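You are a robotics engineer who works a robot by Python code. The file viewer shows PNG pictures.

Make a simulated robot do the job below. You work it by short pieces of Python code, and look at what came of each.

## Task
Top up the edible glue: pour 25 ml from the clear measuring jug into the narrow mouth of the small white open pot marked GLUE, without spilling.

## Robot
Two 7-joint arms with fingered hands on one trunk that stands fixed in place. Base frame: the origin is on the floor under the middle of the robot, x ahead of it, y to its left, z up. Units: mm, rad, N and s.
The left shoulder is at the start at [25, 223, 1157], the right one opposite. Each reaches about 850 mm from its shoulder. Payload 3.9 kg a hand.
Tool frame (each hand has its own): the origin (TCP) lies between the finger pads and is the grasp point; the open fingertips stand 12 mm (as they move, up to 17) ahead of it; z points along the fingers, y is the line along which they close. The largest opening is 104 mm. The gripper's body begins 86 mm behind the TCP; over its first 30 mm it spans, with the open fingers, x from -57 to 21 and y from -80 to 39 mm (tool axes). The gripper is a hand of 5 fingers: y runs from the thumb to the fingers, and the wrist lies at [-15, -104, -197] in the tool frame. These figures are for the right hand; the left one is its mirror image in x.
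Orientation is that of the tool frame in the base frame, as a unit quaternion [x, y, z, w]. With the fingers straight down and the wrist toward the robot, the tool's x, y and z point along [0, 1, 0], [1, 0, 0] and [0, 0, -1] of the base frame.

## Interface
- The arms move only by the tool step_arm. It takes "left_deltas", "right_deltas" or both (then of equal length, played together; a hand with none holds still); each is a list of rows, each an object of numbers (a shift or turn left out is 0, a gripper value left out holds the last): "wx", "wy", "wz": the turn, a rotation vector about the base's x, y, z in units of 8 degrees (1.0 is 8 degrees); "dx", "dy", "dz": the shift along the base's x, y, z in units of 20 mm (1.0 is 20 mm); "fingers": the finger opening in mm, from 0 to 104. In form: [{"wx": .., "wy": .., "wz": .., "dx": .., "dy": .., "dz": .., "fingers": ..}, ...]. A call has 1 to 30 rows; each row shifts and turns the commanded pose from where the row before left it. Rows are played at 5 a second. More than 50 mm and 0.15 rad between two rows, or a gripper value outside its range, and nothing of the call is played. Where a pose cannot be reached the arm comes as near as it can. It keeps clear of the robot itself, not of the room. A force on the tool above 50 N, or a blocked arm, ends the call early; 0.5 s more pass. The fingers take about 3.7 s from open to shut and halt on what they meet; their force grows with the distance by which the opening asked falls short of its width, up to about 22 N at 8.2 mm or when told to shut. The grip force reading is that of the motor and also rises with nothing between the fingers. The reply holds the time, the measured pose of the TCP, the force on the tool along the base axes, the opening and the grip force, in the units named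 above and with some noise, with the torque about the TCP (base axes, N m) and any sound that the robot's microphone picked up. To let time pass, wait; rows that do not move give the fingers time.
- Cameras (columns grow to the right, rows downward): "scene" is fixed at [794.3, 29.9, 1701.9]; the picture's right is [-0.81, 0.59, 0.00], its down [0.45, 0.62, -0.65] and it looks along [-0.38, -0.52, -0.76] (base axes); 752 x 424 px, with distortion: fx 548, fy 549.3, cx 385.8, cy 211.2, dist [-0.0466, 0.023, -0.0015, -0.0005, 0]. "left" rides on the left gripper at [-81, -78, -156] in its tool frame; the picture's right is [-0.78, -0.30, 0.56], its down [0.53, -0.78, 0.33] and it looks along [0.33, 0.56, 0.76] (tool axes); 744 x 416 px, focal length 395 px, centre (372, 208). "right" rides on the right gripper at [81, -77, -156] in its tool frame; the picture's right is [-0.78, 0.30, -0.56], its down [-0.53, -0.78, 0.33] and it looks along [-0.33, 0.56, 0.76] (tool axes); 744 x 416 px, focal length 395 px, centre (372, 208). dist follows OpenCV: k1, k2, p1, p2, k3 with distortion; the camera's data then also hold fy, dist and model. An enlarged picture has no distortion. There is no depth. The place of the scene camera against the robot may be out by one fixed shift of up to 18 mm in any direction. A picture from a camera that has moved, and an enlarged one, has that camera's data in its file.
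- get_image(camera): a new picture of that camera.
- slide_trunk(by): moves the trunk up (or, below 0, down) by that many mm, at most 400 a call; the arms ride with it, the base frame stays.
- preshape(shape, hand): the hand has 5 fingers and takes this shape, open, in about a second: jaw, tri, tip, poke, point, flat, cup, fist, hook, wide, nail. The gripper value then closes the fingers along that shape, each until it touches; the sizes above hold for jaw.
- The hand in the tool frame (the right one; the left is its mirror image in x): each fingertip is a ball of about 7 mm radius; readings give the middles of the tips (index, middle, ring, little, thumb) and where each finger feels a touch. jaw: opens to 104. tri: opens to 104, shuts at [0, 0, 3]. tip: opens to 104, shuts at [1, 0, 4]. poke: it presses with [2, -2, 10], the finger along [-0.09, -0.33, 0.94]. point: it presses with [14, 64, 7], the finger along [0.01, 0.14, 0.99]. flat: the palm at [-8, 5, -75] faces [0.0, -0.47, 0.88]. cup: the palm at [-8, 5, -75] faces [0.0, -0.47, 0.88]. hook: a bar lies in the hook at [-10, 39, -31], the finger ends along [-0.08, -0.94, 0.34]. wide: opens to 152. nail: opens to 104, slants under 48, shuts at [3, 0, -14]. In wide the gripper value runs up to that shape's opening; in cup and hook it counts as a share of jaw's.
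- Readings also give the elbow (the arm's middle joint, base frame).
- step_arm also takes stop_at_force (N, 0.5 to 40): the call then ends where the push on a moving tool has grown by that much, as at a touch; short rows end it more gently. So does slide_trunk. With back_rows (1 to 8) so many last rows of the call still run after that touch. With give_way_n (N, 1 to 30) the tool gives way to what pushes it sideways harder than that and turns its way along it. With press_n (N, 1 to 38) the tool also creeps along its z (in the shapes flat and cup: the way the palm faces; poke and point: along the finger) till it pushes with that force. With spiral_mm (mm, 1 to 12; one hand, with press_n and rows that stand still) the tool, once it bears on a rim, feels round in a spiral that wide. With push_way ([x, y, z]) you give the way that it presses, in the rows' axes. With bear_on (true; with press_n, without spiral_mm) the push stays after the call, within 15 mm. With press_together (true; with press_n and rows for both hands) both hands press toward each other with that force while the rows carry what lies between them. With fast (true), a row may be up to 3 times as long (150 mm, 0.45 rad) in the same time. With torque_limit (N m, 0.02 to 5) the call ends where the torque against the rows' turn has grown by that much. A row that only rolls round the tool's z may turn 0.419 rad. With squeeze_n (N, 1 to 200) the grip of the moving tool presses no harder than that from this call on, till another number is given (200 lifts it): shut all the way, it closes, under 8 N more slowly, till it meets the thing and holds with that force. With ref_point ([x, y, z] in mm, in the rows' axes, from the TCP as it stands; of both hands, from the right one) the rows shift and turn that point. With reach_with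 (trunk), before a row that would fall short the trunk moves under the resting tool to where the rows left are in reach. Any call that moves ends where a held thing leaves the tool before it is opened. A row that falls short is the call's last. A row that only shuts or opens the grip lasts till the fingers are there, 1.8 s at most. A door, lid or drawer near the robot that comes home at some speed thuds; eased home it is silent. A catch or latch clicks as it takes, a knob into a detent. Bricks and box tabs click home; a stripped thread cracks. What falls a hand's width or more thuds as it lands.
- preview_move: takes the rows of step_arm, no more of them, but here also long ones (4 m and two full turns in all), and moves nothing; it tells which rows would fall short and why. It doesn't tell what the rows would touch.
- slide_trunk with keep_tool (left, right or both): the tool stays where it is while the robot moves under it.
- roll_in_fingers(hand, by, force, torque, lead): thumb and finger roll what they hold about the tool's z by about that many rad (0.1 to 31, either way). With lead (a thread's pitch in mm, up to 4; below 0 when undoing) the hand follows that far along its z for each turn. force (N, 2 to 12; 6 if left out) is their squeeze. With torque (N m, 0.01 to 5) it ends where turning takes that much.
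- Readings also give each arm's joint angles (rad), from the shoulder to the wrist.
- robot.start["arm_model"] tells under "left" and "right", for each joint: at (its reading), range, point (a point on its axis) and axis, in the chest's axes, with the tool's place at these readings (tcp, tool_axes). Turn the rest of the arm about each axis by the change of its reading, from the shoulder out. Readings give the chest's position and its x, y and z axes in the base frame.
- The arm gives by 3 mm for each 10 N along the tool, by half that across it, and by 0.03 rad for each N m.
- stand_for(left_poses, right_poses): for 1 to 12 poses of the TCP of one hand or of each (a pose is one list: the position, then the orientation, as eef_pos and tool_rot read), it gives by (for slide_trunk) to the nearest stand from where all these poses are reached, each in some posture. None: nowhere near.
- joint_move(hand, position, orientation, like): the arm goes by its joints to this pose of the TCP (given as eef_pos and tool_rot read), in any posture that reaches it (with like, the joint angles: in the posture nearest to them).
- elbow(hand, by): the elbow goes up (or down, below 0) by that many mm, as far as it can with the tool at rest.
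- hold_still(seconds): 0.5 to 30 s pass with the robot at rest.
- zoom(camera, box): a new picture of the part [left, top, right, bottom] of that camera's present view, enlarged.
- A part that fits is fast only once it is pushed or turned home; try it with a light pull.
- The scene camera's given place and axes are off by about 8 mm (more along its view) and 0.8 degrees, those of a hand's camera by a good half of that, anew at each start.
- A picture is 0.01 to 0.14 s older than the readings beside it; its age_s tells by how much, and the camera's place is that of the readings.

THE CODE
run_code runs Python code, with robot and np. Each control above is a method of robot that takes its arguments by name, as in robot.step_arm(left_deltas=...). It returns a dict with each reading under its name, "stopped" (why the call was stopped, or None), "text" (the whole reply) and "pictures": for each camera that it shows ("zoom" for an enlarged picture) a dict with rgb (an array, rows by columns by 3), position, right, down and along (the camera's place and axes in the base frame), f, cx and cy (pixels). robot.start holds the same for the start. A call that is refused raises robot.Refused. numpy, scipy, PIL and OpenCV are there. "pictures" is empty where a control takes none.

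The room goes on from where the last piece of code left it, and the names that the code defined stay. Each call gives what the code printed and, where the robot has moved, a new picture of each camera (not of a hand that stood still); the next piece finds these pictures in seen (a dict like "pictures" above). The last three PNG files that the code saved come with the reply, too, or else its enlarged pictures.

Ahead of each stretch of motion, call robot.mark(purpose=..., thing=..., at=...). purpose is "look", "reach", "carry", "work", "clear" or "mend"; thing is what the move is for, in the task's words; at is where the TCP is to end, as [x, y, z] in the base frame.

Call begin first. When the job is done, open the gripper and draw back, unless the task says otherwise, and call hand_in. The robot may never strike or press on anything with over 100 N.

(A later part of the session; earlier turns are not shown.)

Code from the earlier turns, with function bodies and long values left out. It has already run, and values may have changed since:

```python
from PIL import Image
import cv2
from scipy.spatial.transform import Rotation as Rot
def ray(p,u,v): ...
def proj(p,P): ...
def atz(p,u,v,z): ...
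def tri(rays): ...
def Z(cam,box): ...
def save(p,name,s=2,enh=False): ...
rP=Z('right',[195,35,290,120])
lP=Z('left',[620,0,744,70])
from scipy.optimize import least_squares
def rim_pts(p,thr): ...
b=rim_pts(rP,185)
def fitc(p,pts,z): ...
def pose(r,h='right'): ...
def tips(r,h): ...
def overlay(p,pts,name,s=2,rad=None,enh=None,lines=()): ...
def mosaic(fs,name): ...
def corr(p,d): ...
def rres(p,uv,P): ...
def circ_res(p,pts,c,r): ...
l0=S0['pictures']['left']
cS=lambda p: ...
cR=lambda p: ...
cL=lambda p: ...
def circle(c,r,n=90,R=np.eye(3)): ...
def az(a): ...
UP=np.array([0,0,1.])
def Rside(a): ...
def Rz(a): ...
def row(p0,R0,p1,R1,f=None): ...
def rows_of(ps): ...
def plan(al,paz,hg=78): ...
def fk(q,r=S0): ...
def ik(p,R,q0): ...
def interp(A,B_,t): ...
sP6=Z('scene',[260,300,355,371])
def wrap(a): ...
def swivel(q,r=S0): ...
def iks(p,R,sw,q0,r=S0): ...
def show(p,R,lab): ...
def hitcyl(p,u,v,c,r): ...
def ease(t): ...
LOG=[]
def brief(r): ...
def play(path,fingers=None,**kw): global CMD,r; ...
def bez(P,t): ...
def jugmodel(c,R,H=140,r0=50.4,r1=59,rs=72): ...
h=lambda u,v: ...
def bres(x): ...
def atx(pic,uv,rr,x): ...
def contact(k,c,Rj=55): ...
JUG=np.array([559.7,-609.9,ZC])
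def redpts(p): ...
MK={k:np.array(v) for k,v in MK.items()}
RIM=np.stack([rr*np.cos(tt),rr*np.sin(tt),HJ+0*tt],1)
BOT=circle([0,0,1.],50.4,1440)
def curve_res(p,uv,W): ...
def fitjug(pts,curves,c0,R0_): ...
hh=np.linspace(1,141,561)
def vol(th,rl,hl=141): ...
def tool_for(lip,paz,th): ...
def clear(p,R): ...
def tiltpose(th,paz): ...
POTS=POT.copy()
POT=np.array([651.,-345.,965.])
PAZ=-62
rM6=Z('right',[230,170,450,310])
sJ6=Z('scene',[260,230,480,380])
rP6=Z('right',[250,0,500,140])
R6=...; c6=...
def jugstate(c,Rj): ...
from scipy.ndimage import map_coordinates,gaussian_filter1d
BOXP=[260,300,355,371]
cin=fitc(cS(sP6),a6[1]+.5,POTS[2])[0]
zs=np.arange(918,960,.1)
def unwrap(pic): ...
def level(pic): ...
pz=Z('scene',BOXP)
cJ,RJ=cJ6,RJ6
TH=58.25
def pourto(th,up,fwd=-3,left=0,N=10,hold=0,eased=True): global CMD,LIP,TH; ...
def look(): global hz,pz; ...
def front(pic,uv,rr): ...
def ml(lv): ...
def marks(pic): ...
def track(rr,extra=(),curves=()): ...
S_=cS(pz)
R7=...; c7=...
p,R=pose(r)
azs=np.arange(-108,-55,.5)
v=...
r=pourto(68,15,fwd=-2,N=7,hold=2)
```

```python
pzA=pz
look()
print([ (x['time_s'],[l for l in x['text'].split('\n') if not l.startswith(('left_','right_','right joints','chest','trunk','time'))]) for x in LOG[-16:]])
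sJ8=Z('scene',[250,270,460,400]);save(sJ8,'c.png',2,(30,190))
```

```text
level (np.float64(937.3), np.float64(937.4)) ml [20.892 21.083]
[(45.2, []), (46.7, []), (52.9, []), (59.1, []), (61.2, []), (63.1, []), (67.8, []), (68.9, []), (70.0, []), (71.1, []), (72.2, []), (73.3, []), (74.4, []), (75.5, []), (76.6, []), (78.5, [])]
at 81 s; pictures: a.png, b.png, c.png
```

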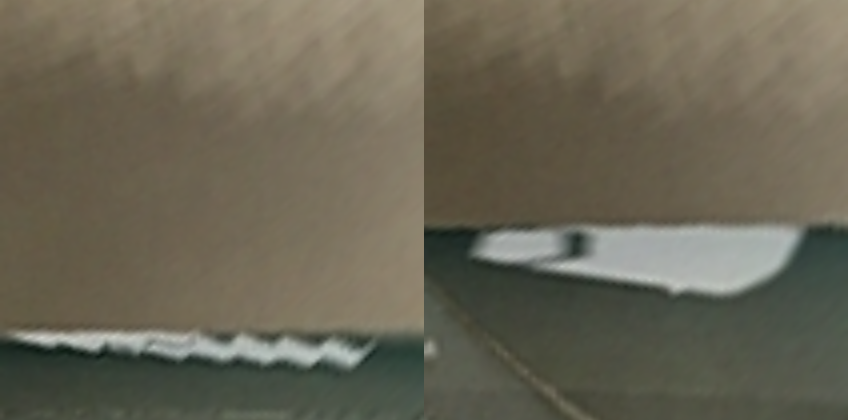

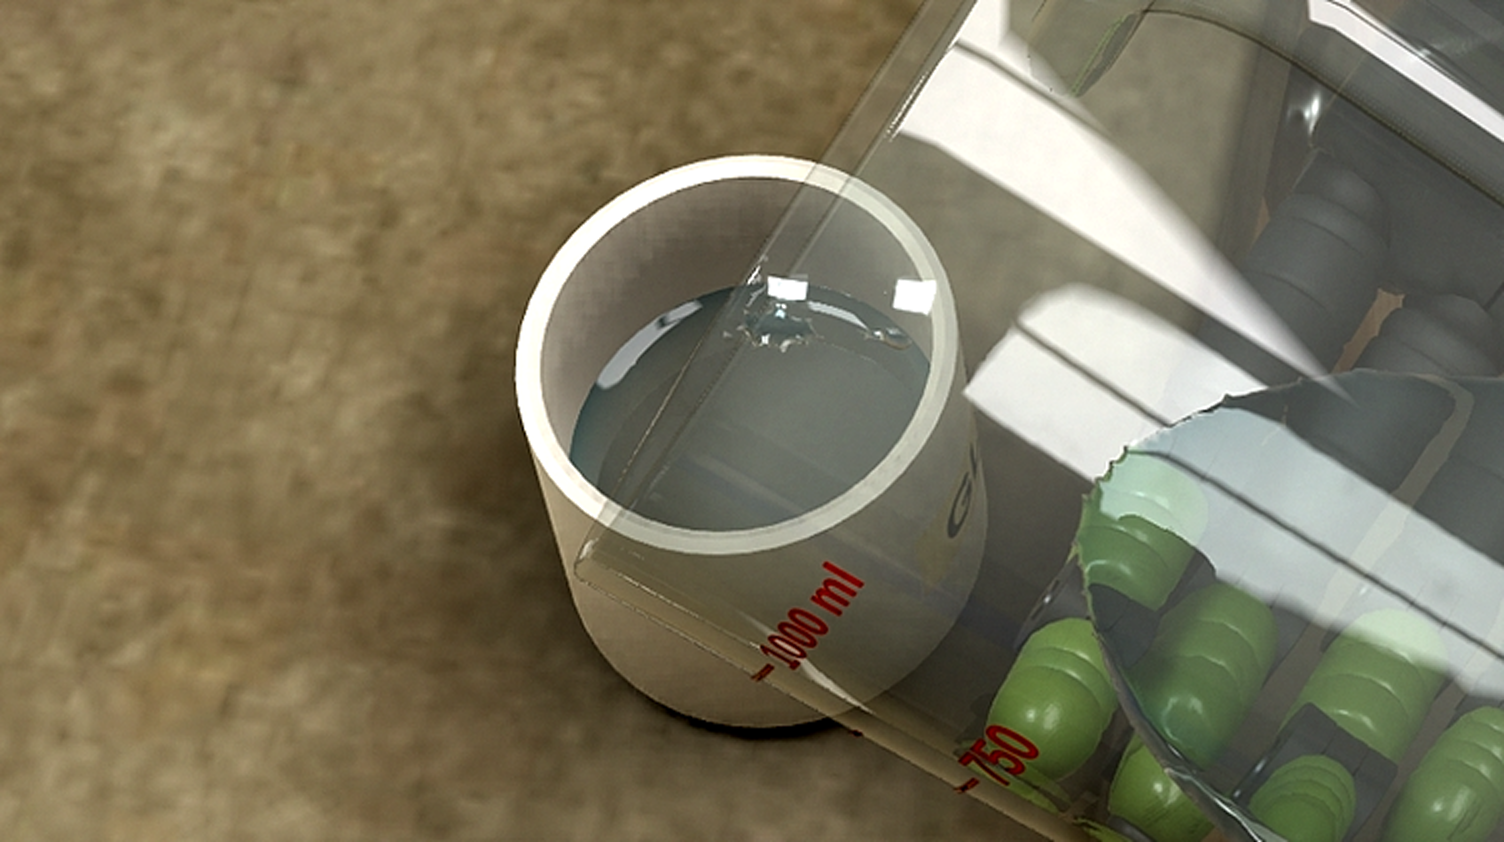

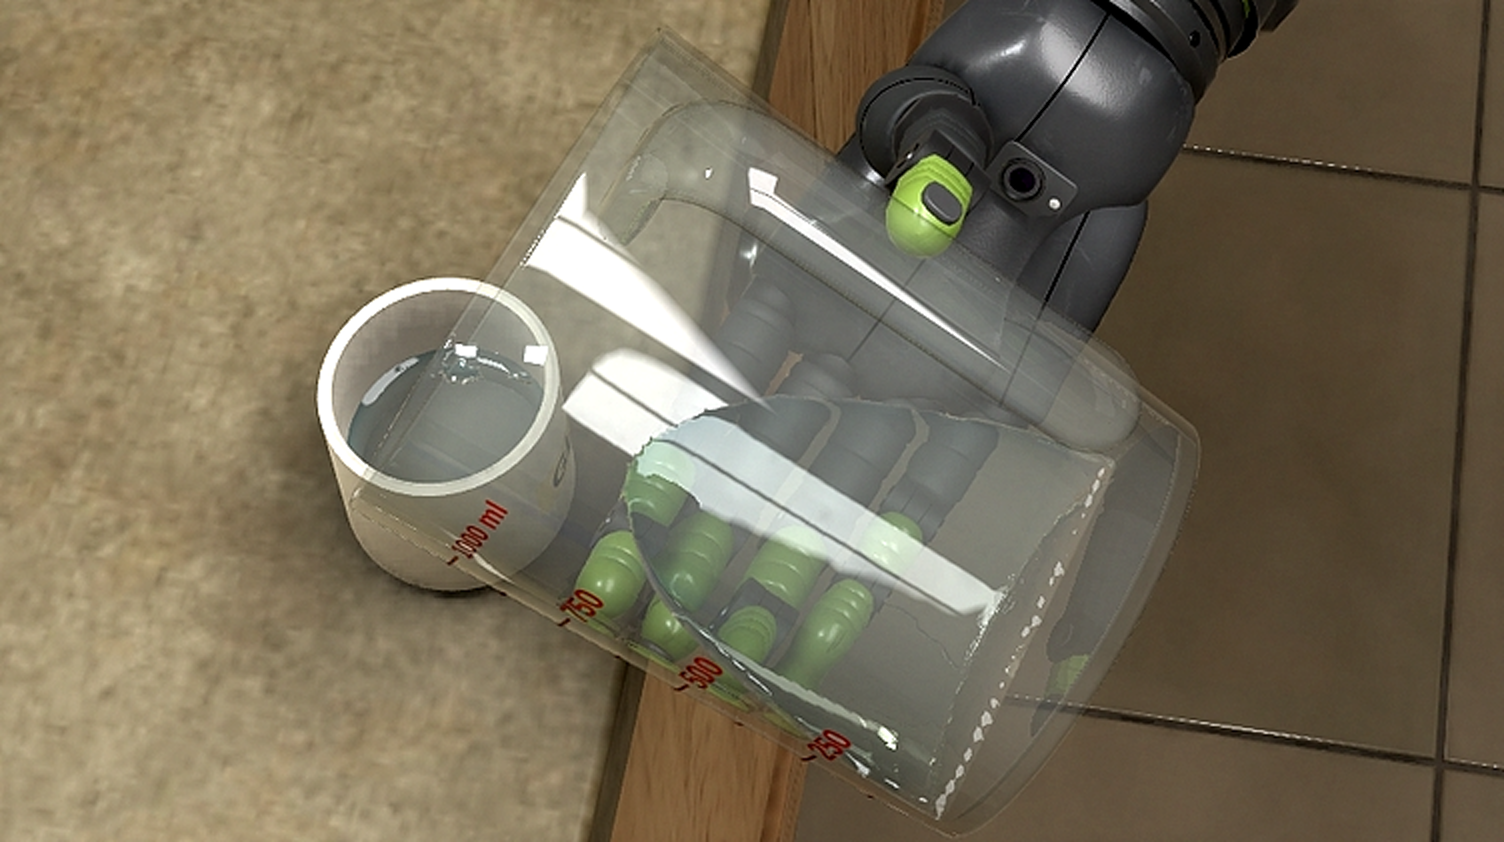

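```python
import os,glob
fl=sorted(glob.glob('*.png'));print(fl[-45:])
zf=[f for f in fl if 'zoom' in f]
ims=[]
for f in zf[-24:]:
    im=np.array(Image.open(f).convert('RGB'))
    if im.shape[1]==752:
        c=np.clip((im[60:300,245:495].astype(float)-50)/150*255,0,255).astype(np.uint8);c=cv2.resize(c,None,fx=1.5,fy=1.5,interpolation=cv2.INTER_CUBIC)
        cv2.putText(c,f[:3],(5,20),0,.7,(255,255,0),2);ims.append(c)
ims=ims[-16:]
Image.fromarray(np.vstack([np.hstack(ims[i:i+4]) for i in (0,4)])).save('a.png')
Image.fromarray(np.vstack([np.hstack(ims[i:i+4]) for i in (8,12)])).save('b.png')
```

```text
['a.png', 'b.png', 'c.png', 't1.png', 't2.png', 't3.png', 't4.png']
Traceback (most recent call last):
  File "code40", line 12, in <module>
    Image.fromarray(np.vstack([np.hstack(ims[i:i+4]) for i in (0,4)])).save('a.png')
                               ~~~~~~~~~^^^^^^^^^^^^
ValueError: need at least one array to concatenate
at 81 s; pictures: none, as the robot has not moved
```

```python
print([list(x['pictures']) for x in LOG[-16:]])
def tile(cam,sl,s,n=4):
    ims=[]
    for x in LOG[-16:]:
        if cam in x['pictures']:
            im=x['pictures'][cam]['rgb'][sl].astype(float)
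            c=cv2.resize(np.clip((im-50)/160*255,0,255).astype(np.uint8),None,fx=s,fy=s,interpolation=cv2.INTER_CUBIC)
            cv2.putText(c,str(x['time_s']),(5,20),0,.7,(255,255,0),2);ims.append(c)
    while len(ims)%n: ims.append(ims[0]*0)
    return np.vstack([np.hstack(ims[i:i+n]) for i in range(0,len(ims),n)])
Image.fromarray(tile('right',np.s_[20:95,290:385],4)).save('a.png')
Image.fromarray(tile('scene',np.s_[308:352,282:345],6)).save('b.png')
```

```text
[[], [], [], [], [], [], [], [], [], [], [], [], [], [], [], []]
Traceback (most recent call last):
  File "code41", line 12, in <module>
    Image.fromarray(tile('right',np.s_[20:95,290:385],4)).save('a.png')
                    ~~~~^^^^^^^^^^^^^^^^^^^^^^^^^^^^^^^^
  File "code41", line 11, in tile
    return np.vstack([np.hstack(ims[i:i+n]) for i in range(0,len(ims),n)])
           ~~~~~~~~~^^^^^^^^^^^^^^^^^^^^^^^^^^^^^^^^^^^^^^^^^^^^^^^^^^^^^^
ValueError: need at least one array to concatenate
at 81 s; pictures: none, as the robot has not moved
```

```python
def ri(hq): return 48.1+(hq-1)*.064
def outline(c,Rj,zl):
    g=Rj[2];ph=np.linspace(-np.pi,np.pi,3000);k=g[0]*np.cos(ph)+g[1]*np.sin(ph)
    hq=(zl-c[2]-k*(48.1-.064))/(g[2]+k*.064);m=(hq>-4)&(hq<141)
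    return c+np.stack([ri(hq)*np.cos(ph),ri(hq)*np.sin(ph),hq],1)[m]@Rj.T
def volz(c,Rj,zl):
    g=Rj[2];s=np.hypot(g[0],g[1]);x0=(c[2]+g[2]*hh-zl)/max(s,1e-6);u=np.clip(x0/ri(hh),-1,1)
    return (ri(hh)**2*(np.arccos(u)-u*np.sqrt(1-u*u))).sum()*.25/1000
def fitliq(pts,curves,outl,c0,R0_,z0):
    def un(x): return c0+x[:3],Rot.from_rotvec(x[3:6]/100).as_matrix()@R0_,z0+x[6]
    def f(x):
        c,R,zl=un(x);out=[]
        for p,uv,k in pts: out+=list(rres(p,uv,c+R@MK[k]))
        for p,uvs,C in curves: W=c+C@R.T;out+=[curve_res(p,uv,W) for uv in uvs]
        W=outline(c,R,zl)
        for p,uvs in outl: out+=[curve_res(p,uv,W) for uv in uvs]
        return np.r_[out,x*.01]
    s=least_squares(f,np.ones(7)*.1,jac='3-point',diff_step=None);return (*un(s.x),s.fun)
r8=r;rM8=Z('right',[230,170,450,310]);M_=cR(rM8);S_=cS(sJ8);segs=marks(M_)
p,R=pose(r);pts=[]
for k in ('1000','500','250'):
    e=proj(M_,p+np.array([cJ+RJ@MK[k+'a'],cJ+RJ@MK[k+'b']])@R.T);s=segs[int(np.argmin([np.linalg.norm(np.array(s)-e) for s in segs]))];pts+=[(M_,s[0],k+'a'),(M_,s[1],k+'b')]
pts+=[(S_,h(456,557),'1000b'),(S_,h(686,686),'500b'),(S_,h(813,757),'250b'),(cR(hz),h(465,246),'tip')]
curves=[(S_,np.array([(662,27),(560,168),(490,272),(400,420),(351,508),(525,262),(450,378),(400,455)])/2,RIM),(S_,np.array([(1199,460),(1165,560),(1100,670),(1030,770),(960,835)])/2,BOT)]
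ol=np.array([(625,500),(633,460),(680,420),(740,402),(800,395),(860,400),(940,412),(1020,432),(1108,457),(635,555),(660,598),(700,640),(760,700),(900,800),(936,815)])/2
c8,R8,z8,res=fitliq(pts,curves,[(S_,ol)],p+R@cJ,R@RJ,(p+R@(cJ+RJ@[54,0,92]))[2])
print(res.round(1));print(jugstate(c8,R8),z8,volz(c8,R8,z8))
overlay(S_,[],'a.png',lines=[outline(c8,R8,z8)[::12],c8+RIM[::15]@R8.T,c8+BOT[::15]@R8.T],enh=(30,190))
S_=cS(sJ6);M_=cR(rM6);P_=cR(rP6)
pts6=[(S_,h(450,712),'1000b'),(S_,h(635,834),'500b'),(M_,h(444,85),'1000a'),(M_,h(343,236),'1000b'),(M_,h(905,390),'500a'),(M_,h(811,521),'500b'),(M_,h(1142,546),'250a'),(M_,h(1052,668),'250b'),(P_,h(388,353),'tip')]
cv6=[(S_,np.array([(650,254),(560,322),(450,443),(405,505),(362,585),(352,630),(420,610),(550,475),(608,397),(655,310)])/2,RIM)]
ol6=np.array([(602,690),(615,635),(660,597),(740,573),(820,576),(900,593),(1010,632),(610,745),(640,793)])/2
c,Rj,zl,res=fitliq(pts6,cv6,[(S_,ol6),(M_,np.array([(1112,110),(1130,250),(1170,410),(1225,565),(1140,42),(1230,115),(1330,250),(1440,405)])/2)],c6,R6,(c6+R6@[53,0,80])[2])
print(res.round(1));print(jugstate(c,Rj),zl,volz(c,Rj,zl),volz(JUG,np.eye(3),929.4))
overlay(S_,[],'b.png',lines=[outline(c,Rj,zl)[::12]],enh=(30,190))
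rL8=Z('right',[300,100,520,280]);overlay(cR(rL8),[],'c.png',lines=[outline(c8,R8,z8)[::12]],enh=(30,190))
```

```text
[ 0.2  0.8  0.5  0.7  0.6  0.3  0.7  0.2  0.9 -0.   0.8  0.1  0.4 -0.1  0.2 -0.   0.3  0.2 -0.8  2.1  0.9  0.4  0.3  0.5  0.4  0.7  0.2  0.6  2.   1.9  1.
  1.2  1.2  0.3  0.3  0.7  0.4  0.4  0.2  0.3  0.2  0.9  0.6  0.7  0.4  0.1  0.1  1.1  0.   0.  -0.  -0.  -0.   0.   0. ]
{'tilt': np.float64(67.03), 'lowaz': np.float64(0.8), 'fwd': np.float64(-2.3), 'left': np.float64(-0.1), 'up': np.float64(15.4)} 977.1503351426849 84.13836597601524
[-0.4 -1.5 -0.3 -0.8  0.2  0.5  0.3  0.3  0.4  0.3  0.3  0.1  0.5  0.3  0.4  0.1  0.6  1.7  0.5  0.2  0.2  1.   0.2  1.2  0.8  0.2  0.5  0.1  1.   0.5  0.6
  0.4  0.3  0.2  0.8  0.1  0.7  0.   0.2  0.2  0.1  1.5  0.   0.5  0.1  0.  -0.  -0.   0.  -0.  -0.  -0. ]
{'tilt': np.float64(58.04), 'lowaz': np.float64(-1.1), 'fwd': np.float64(-5.3), 'left': np.float64(-1.0), 'up': np.float64(29.4)} 976.9372760285552 107.92216624480615 107.40311955080249
at 81 s; pictures: a.png, b.png, c.png
```

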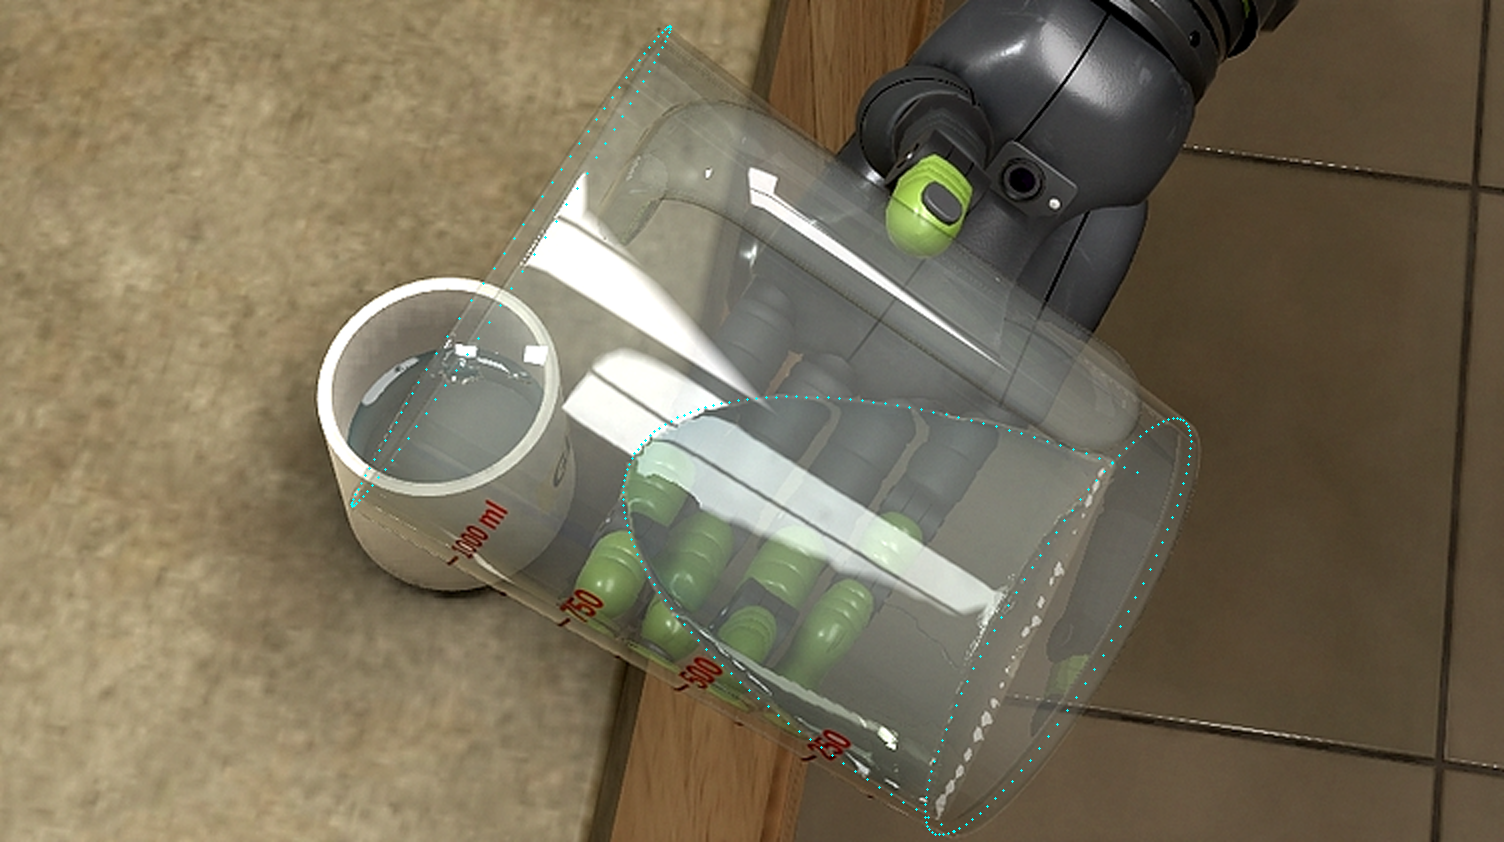

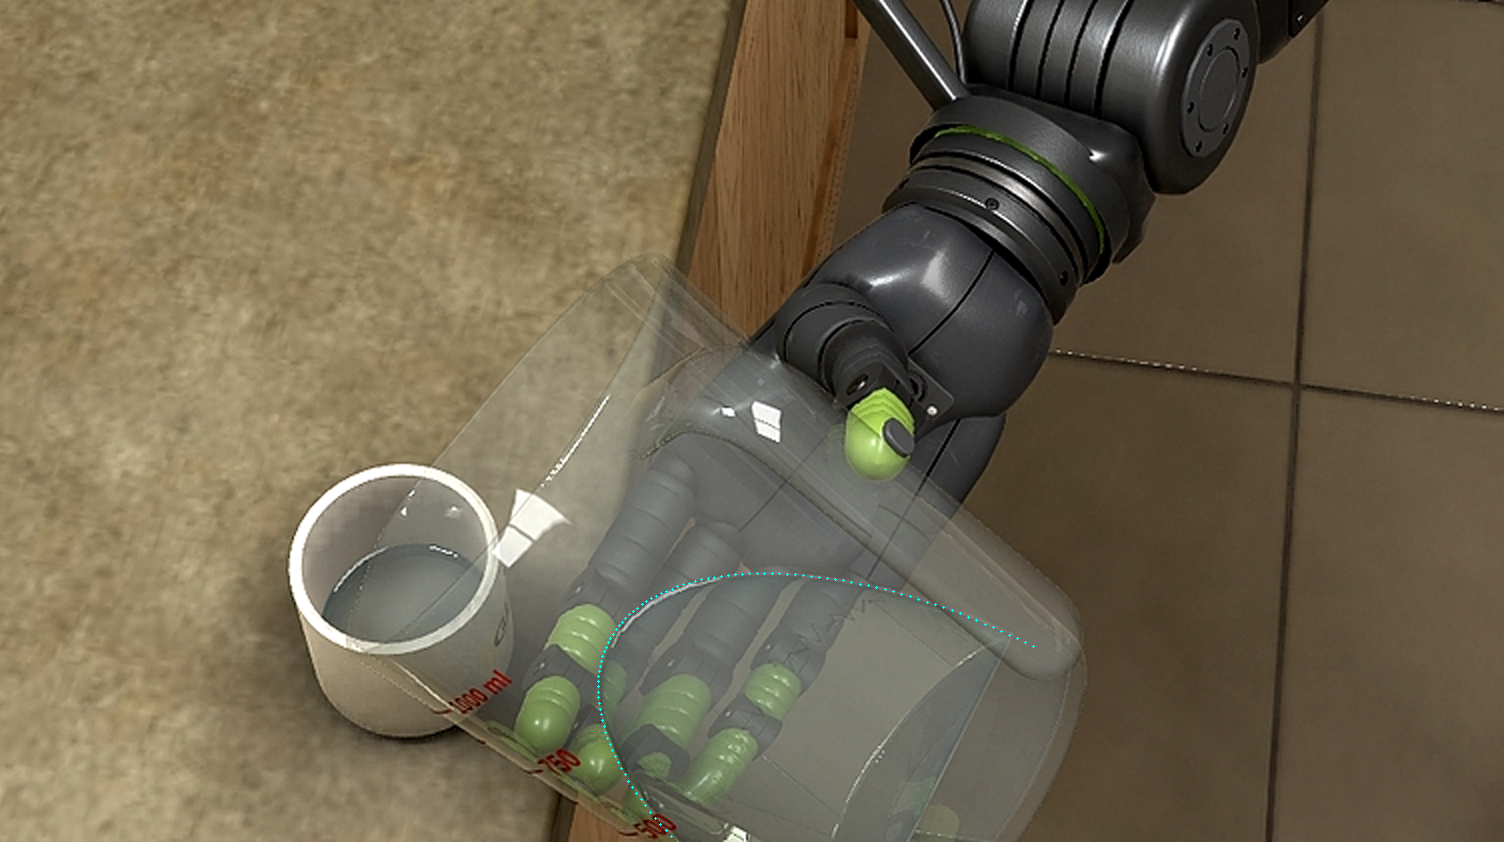

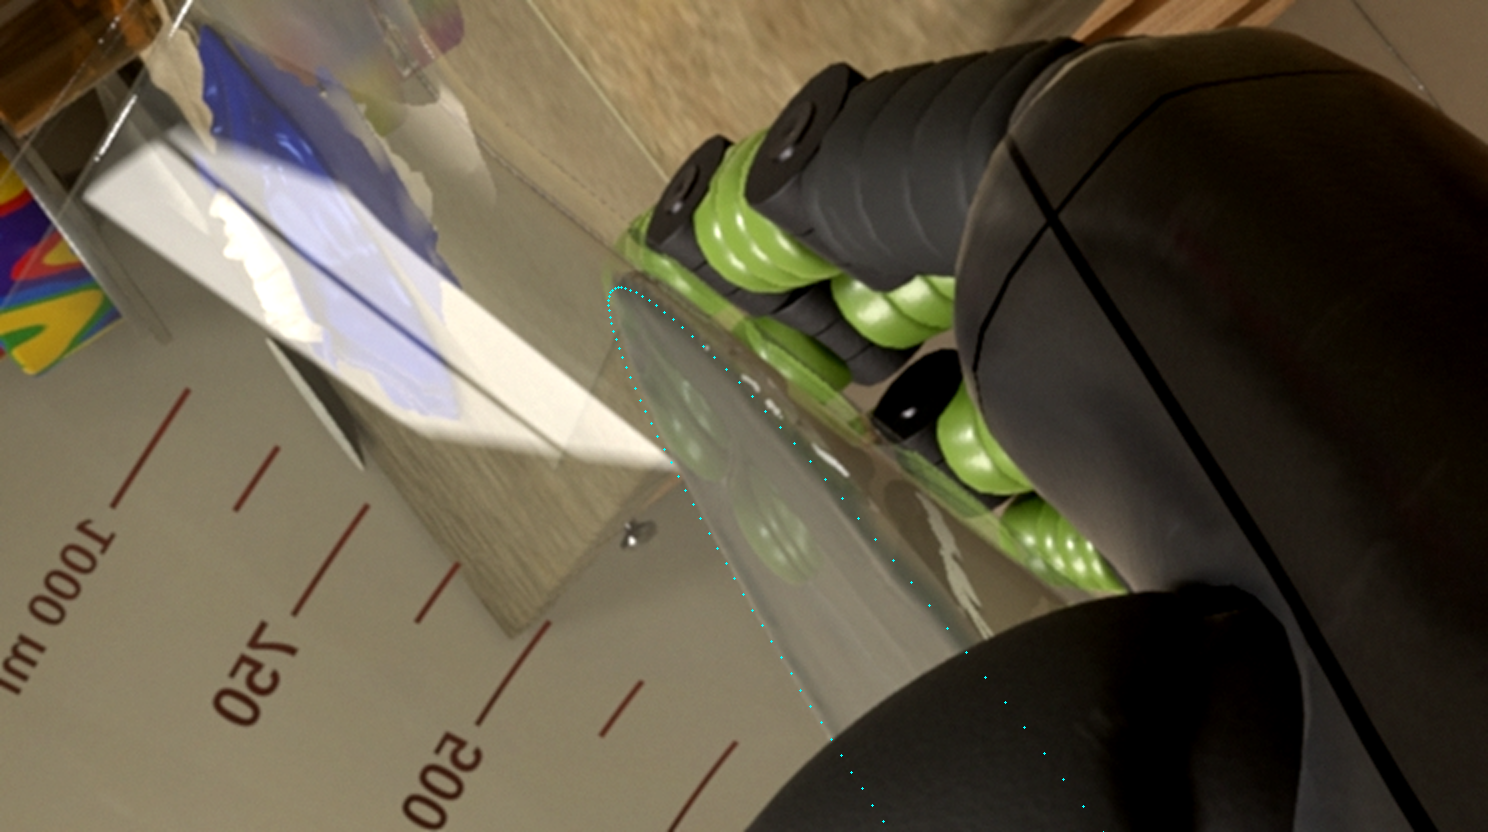

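```python
lF8=robot.get_image(camera='left')['pictures']['left'];lP8=Z('left',[620,0,744,70]);lQ8=Z('left',[450,0,744,165])
mosaic([l0,lF8,lP,lP8],'a.png');save(rM8,'b.png',2,(50,150))
rS8=Z('right',[280,40,420,160]);save(rS8,'c.png',2,(40,200))
```

```text
at 81 s; pictures: a.png, b.png, c.png
```

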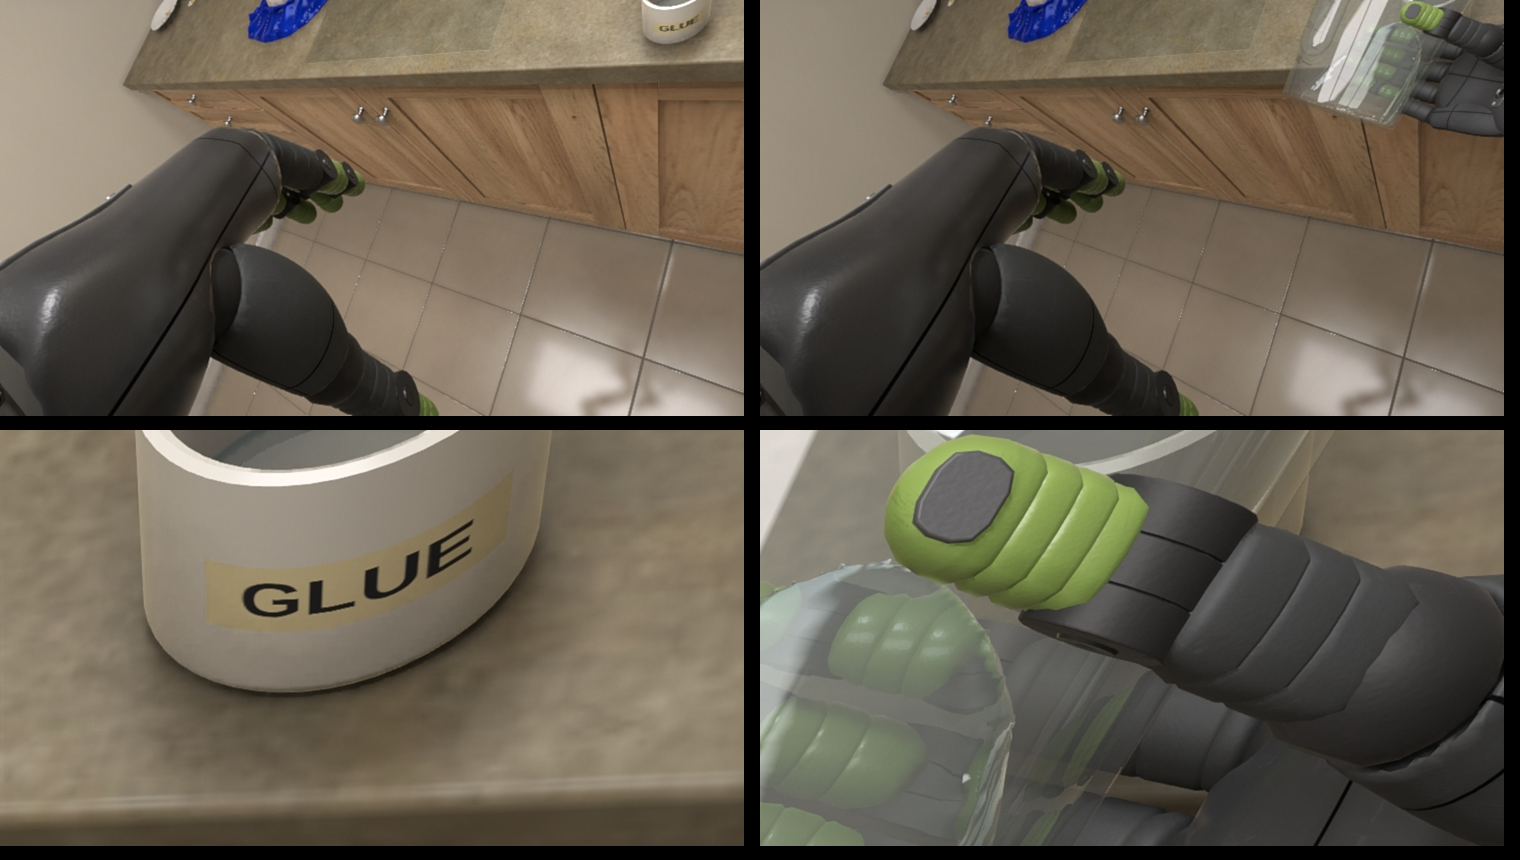

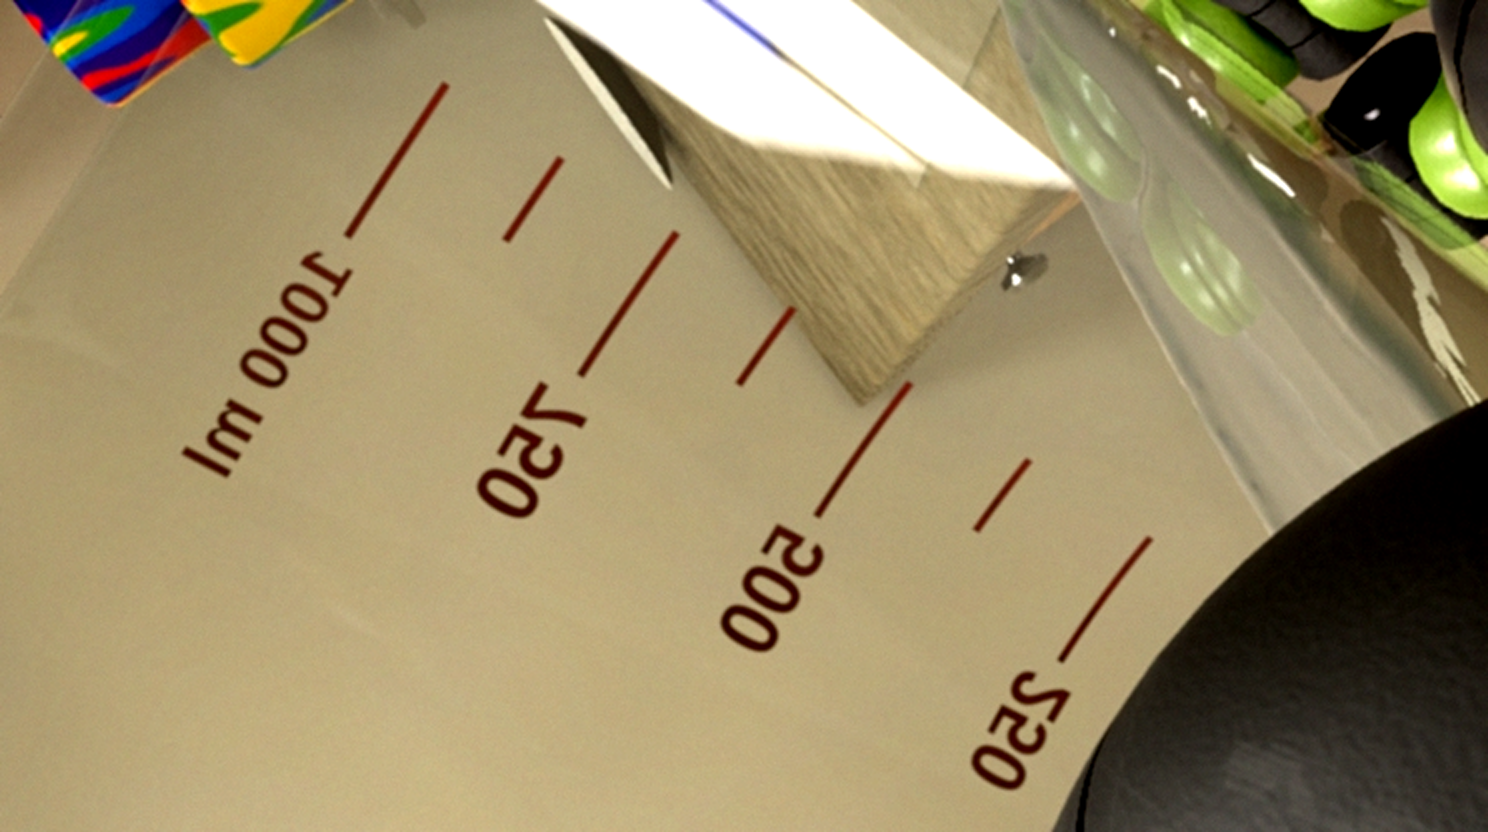

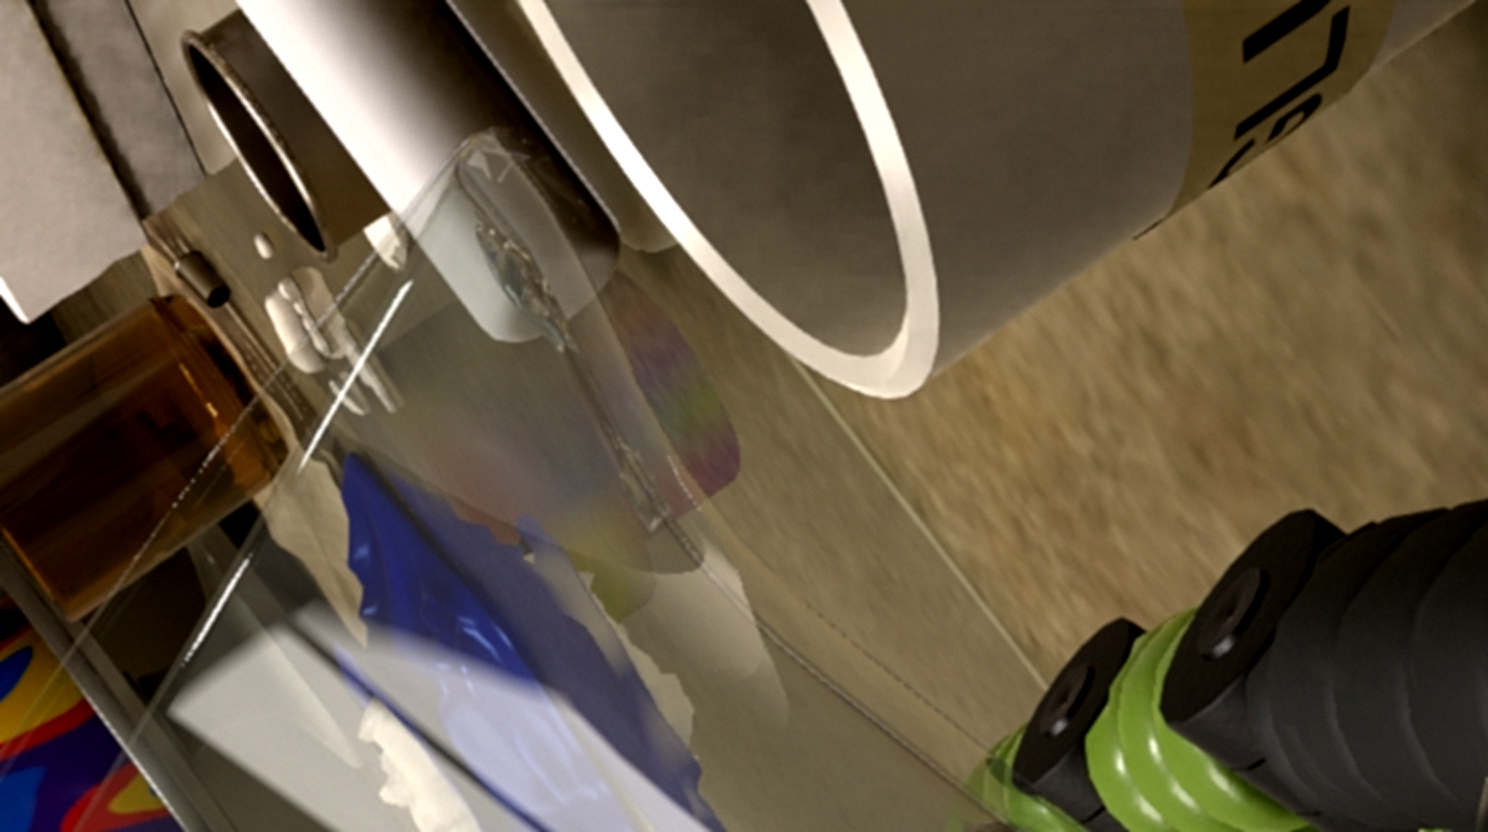

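```python
import time
from scipy.ndimage import median_filter,gaussian_filter
def stream(pic):
    fw=np.arange(-12,12,.15);zz=np.arange(-2.5,2.5,.15)
    W=POT+fw[None,:,None]*az(PAZ)+zz[:,None,None]*UP
    uv=proj(cR(pic),W.reshape(-1,3))-.5
    G=map_coordinates(pic['rgb'].astype(float).mean(2),[uv[:,1],uv[:,0]],order=1).reshape(W.shape[:2]);G=gaussian_filter(G,(2,1))
    Hp=np.abs(G-median_filter(G,size=(1,61),mode='nearest'));return float(np.percentile(Hp.max(1),75))
BH=[280,0,440,90]
base=[stream(Z('right',BH)) for _ in range(3)];v0=np.mean([ml(level(Z('scene',BOXP))[0]) for _ in range(3)]);print(base,v0)
thr=max(5,2.2*max(base));REC=[]
def poll():
    a_=Z('scene',BOXP);b_=Z('right',BH);v=ml(level(a_)[0]);s=stream(b_);REC.append((time.time(),TH,v,s,a_,b_));return v,s
robot.mark(purpose='work',thing='pour the last 4 ml into the GLUE pot',at=tiltpose(75,PAZ)[0].tolist())
try:
    r=pourto(74.0,12.5,fwd=-1.5,N=12)
    done=False;ns=0
    while not done and TH<78:
        quiet=0
        while quiet<4:
            v,s=poll()
            if s>thr: ns+=1;quiet=0
            else: quiet+=1
            if v>=22.9 or v<v0-1.5 or ns>=10: done=True;break
            time.sleep(.15)
        if not done:
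            r=pourto(TH+.35,12.5,fwd=-1.5,N=2,eased=False)
            if r['stopped']:break
finally:
    r=pourto(68,15,fwd=-2,N=6,hold=4)
for x in REC: print(round(x[0]-REC[0][0],1),round(x[1],2),round(x[2],1),round(x[3],1))
look()
```

```text
[4.0653763114583406, 3.970163334400919, 3.999705634804563] 20.89153145611166
t 83.6 None cmd 74.0 {'tilt': 73.9, 'lowaz': 0.4, 'fwd': -1.9, 'left': -1.3, 'up': 12.7} [0.325, 0.634, -0.15, 1.78, 1.061, -0.407, 2.536] []
t 85.8 None cmd 68 {'tilt': 68.25, 'lowaz': 0.1, 'fwd': -4.6, 'left': -1.9, 'up': 13.9} [0.318, 0.663, -0.197, 1.773, 1.052, -0.335, 2.466] []
0.0 74.0 18.0 3.9
level (np.float64(935.9), np.float64(934.6)) ml [18.208 15.717]
at 86 s; pictures: scene, a.png, b.png, c.png
```

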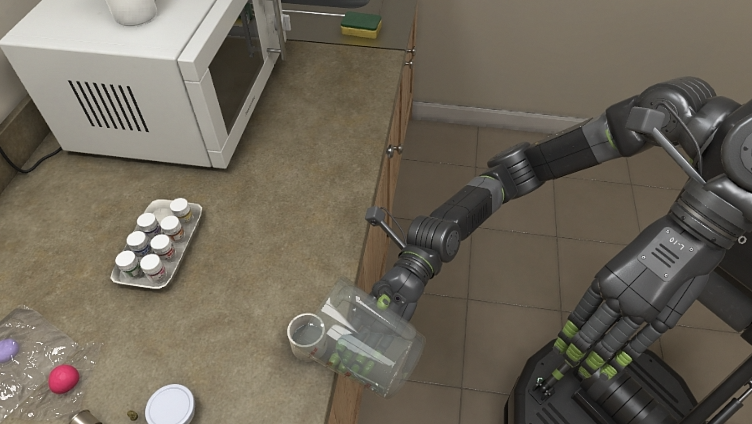

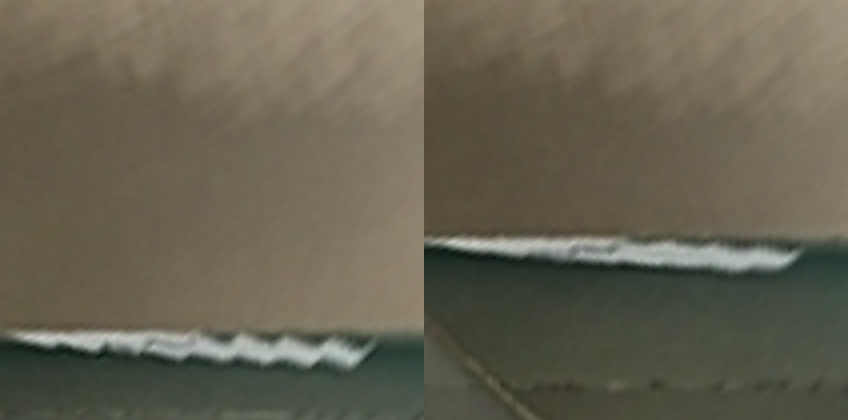

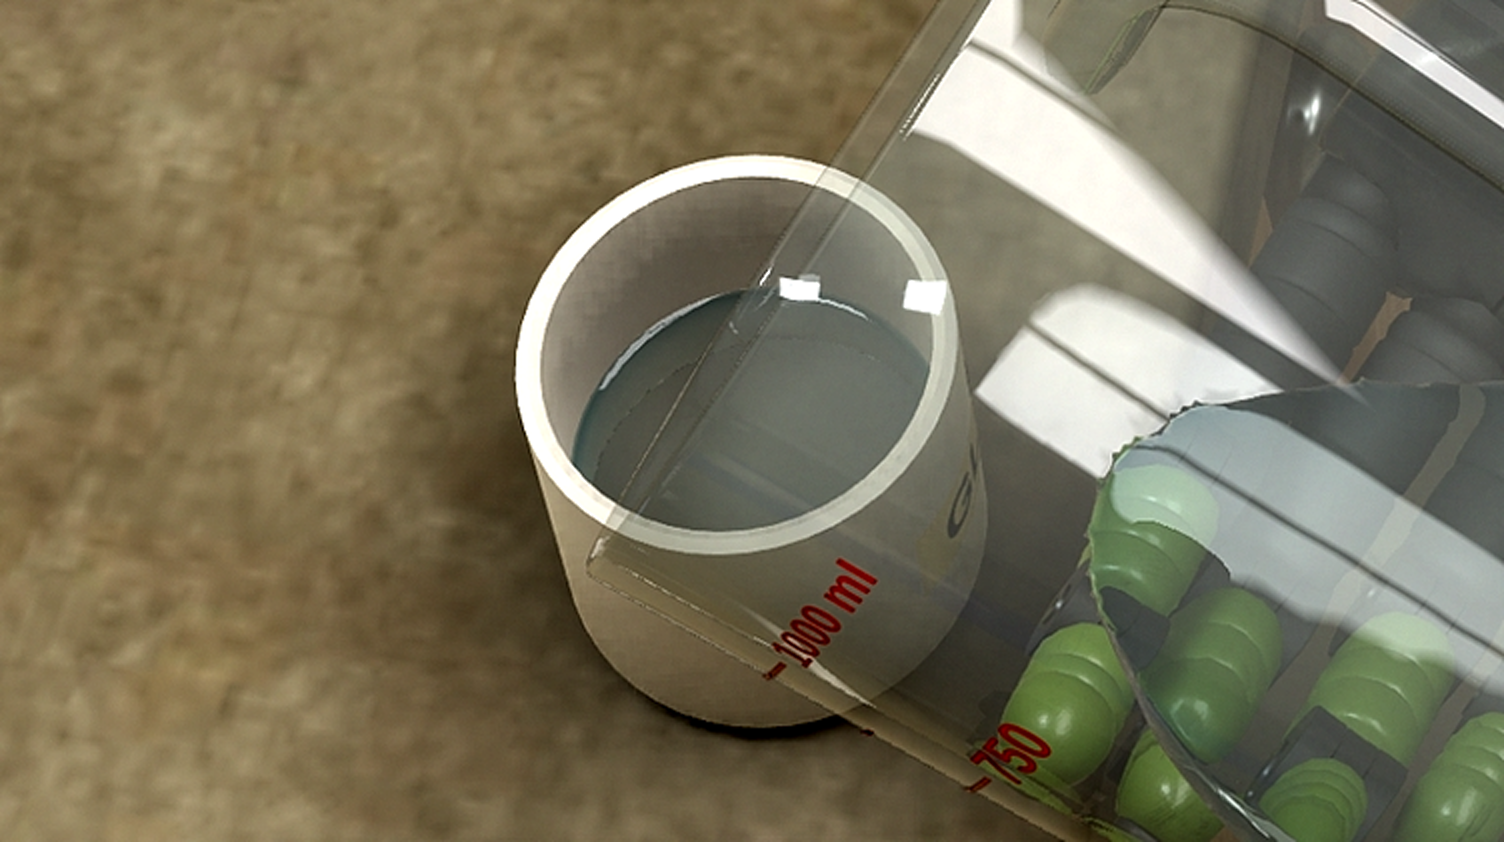

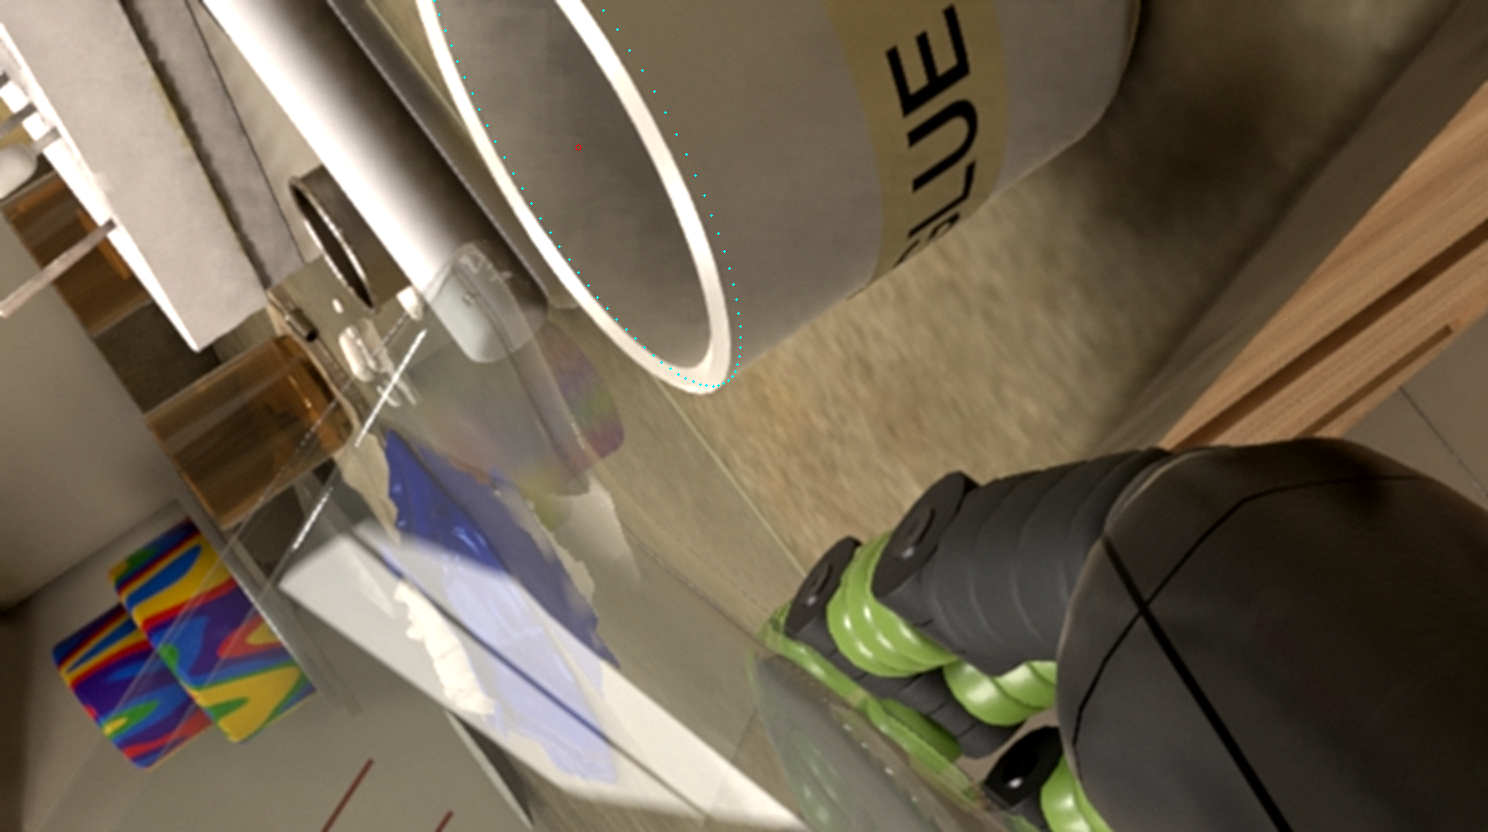

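```python
def gauge(pic):
    lv=level(pic)[0];U=unwrap(pic).mean(2);sub=U[(zs>lv-9)&(zs<lv+.3)][:,(azs>-82)&(azs<-66)]
    t=(np.percentile(sub,5)+np.percentile(sub,95))/2;w=(sub>t).sum(0).mean()*.1
    return ml(lv)-(2.75 if w>3.8 else 0),round(ml(lv),1),round(w,1)
for x in (sP6,pzA,REC[0][4],pz,Z('scene',BOXP)): print(gauge(x))
# check the pot's bore from the liquid's edge and the rim, start pictures
eS=np.array([(585,466),(595,438),(609,415),(660,362),(720,330),(787,320),(860,335),(895,357),(920,381)])/2
eR=np.array([(612,331),(660,330),(720,343),(785,375),(840,423),(875,468),(889,494)])/2
s=least_squares(lambda x:np.r_[circ_res(cS(sP6),eS,[cin[0],cin[1],x[0]],x[1]),circ_res(cR(rP),eR,[*fitc(cR(rP),b[1]+.5,POTS[2])[0][:2],x[0]],x[1])],[926,24.7]);print(s.x,s.fun.round(2))
mosaic([REC[0][4],REC[0][5]],'a.png')
```

```text
(np.float64(0.0), np.float64(0.0), np.float64(2.0))
(np.float64(17.56653517750317), np.float64(20.3), np.float64(6.4))
(np.float64(18.016550063068763), np.float64(18.0), np.float64(2.0))
(np.float64(18.20821548927167), np.float64(18.2), np.float64(2.1))
(np.float64(18.20821548927167), np.float64(18.2), np.float64(2.1))
[926.221  24.766] [ 0.12  0.15 -0.01 -0.04  0.17  0.12  0.09 -0.14 -0.19 -0.24 -0.09  0.07  0.12 -0.15 -0.03  0.06]
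at 90 s; pictures: a.png
```

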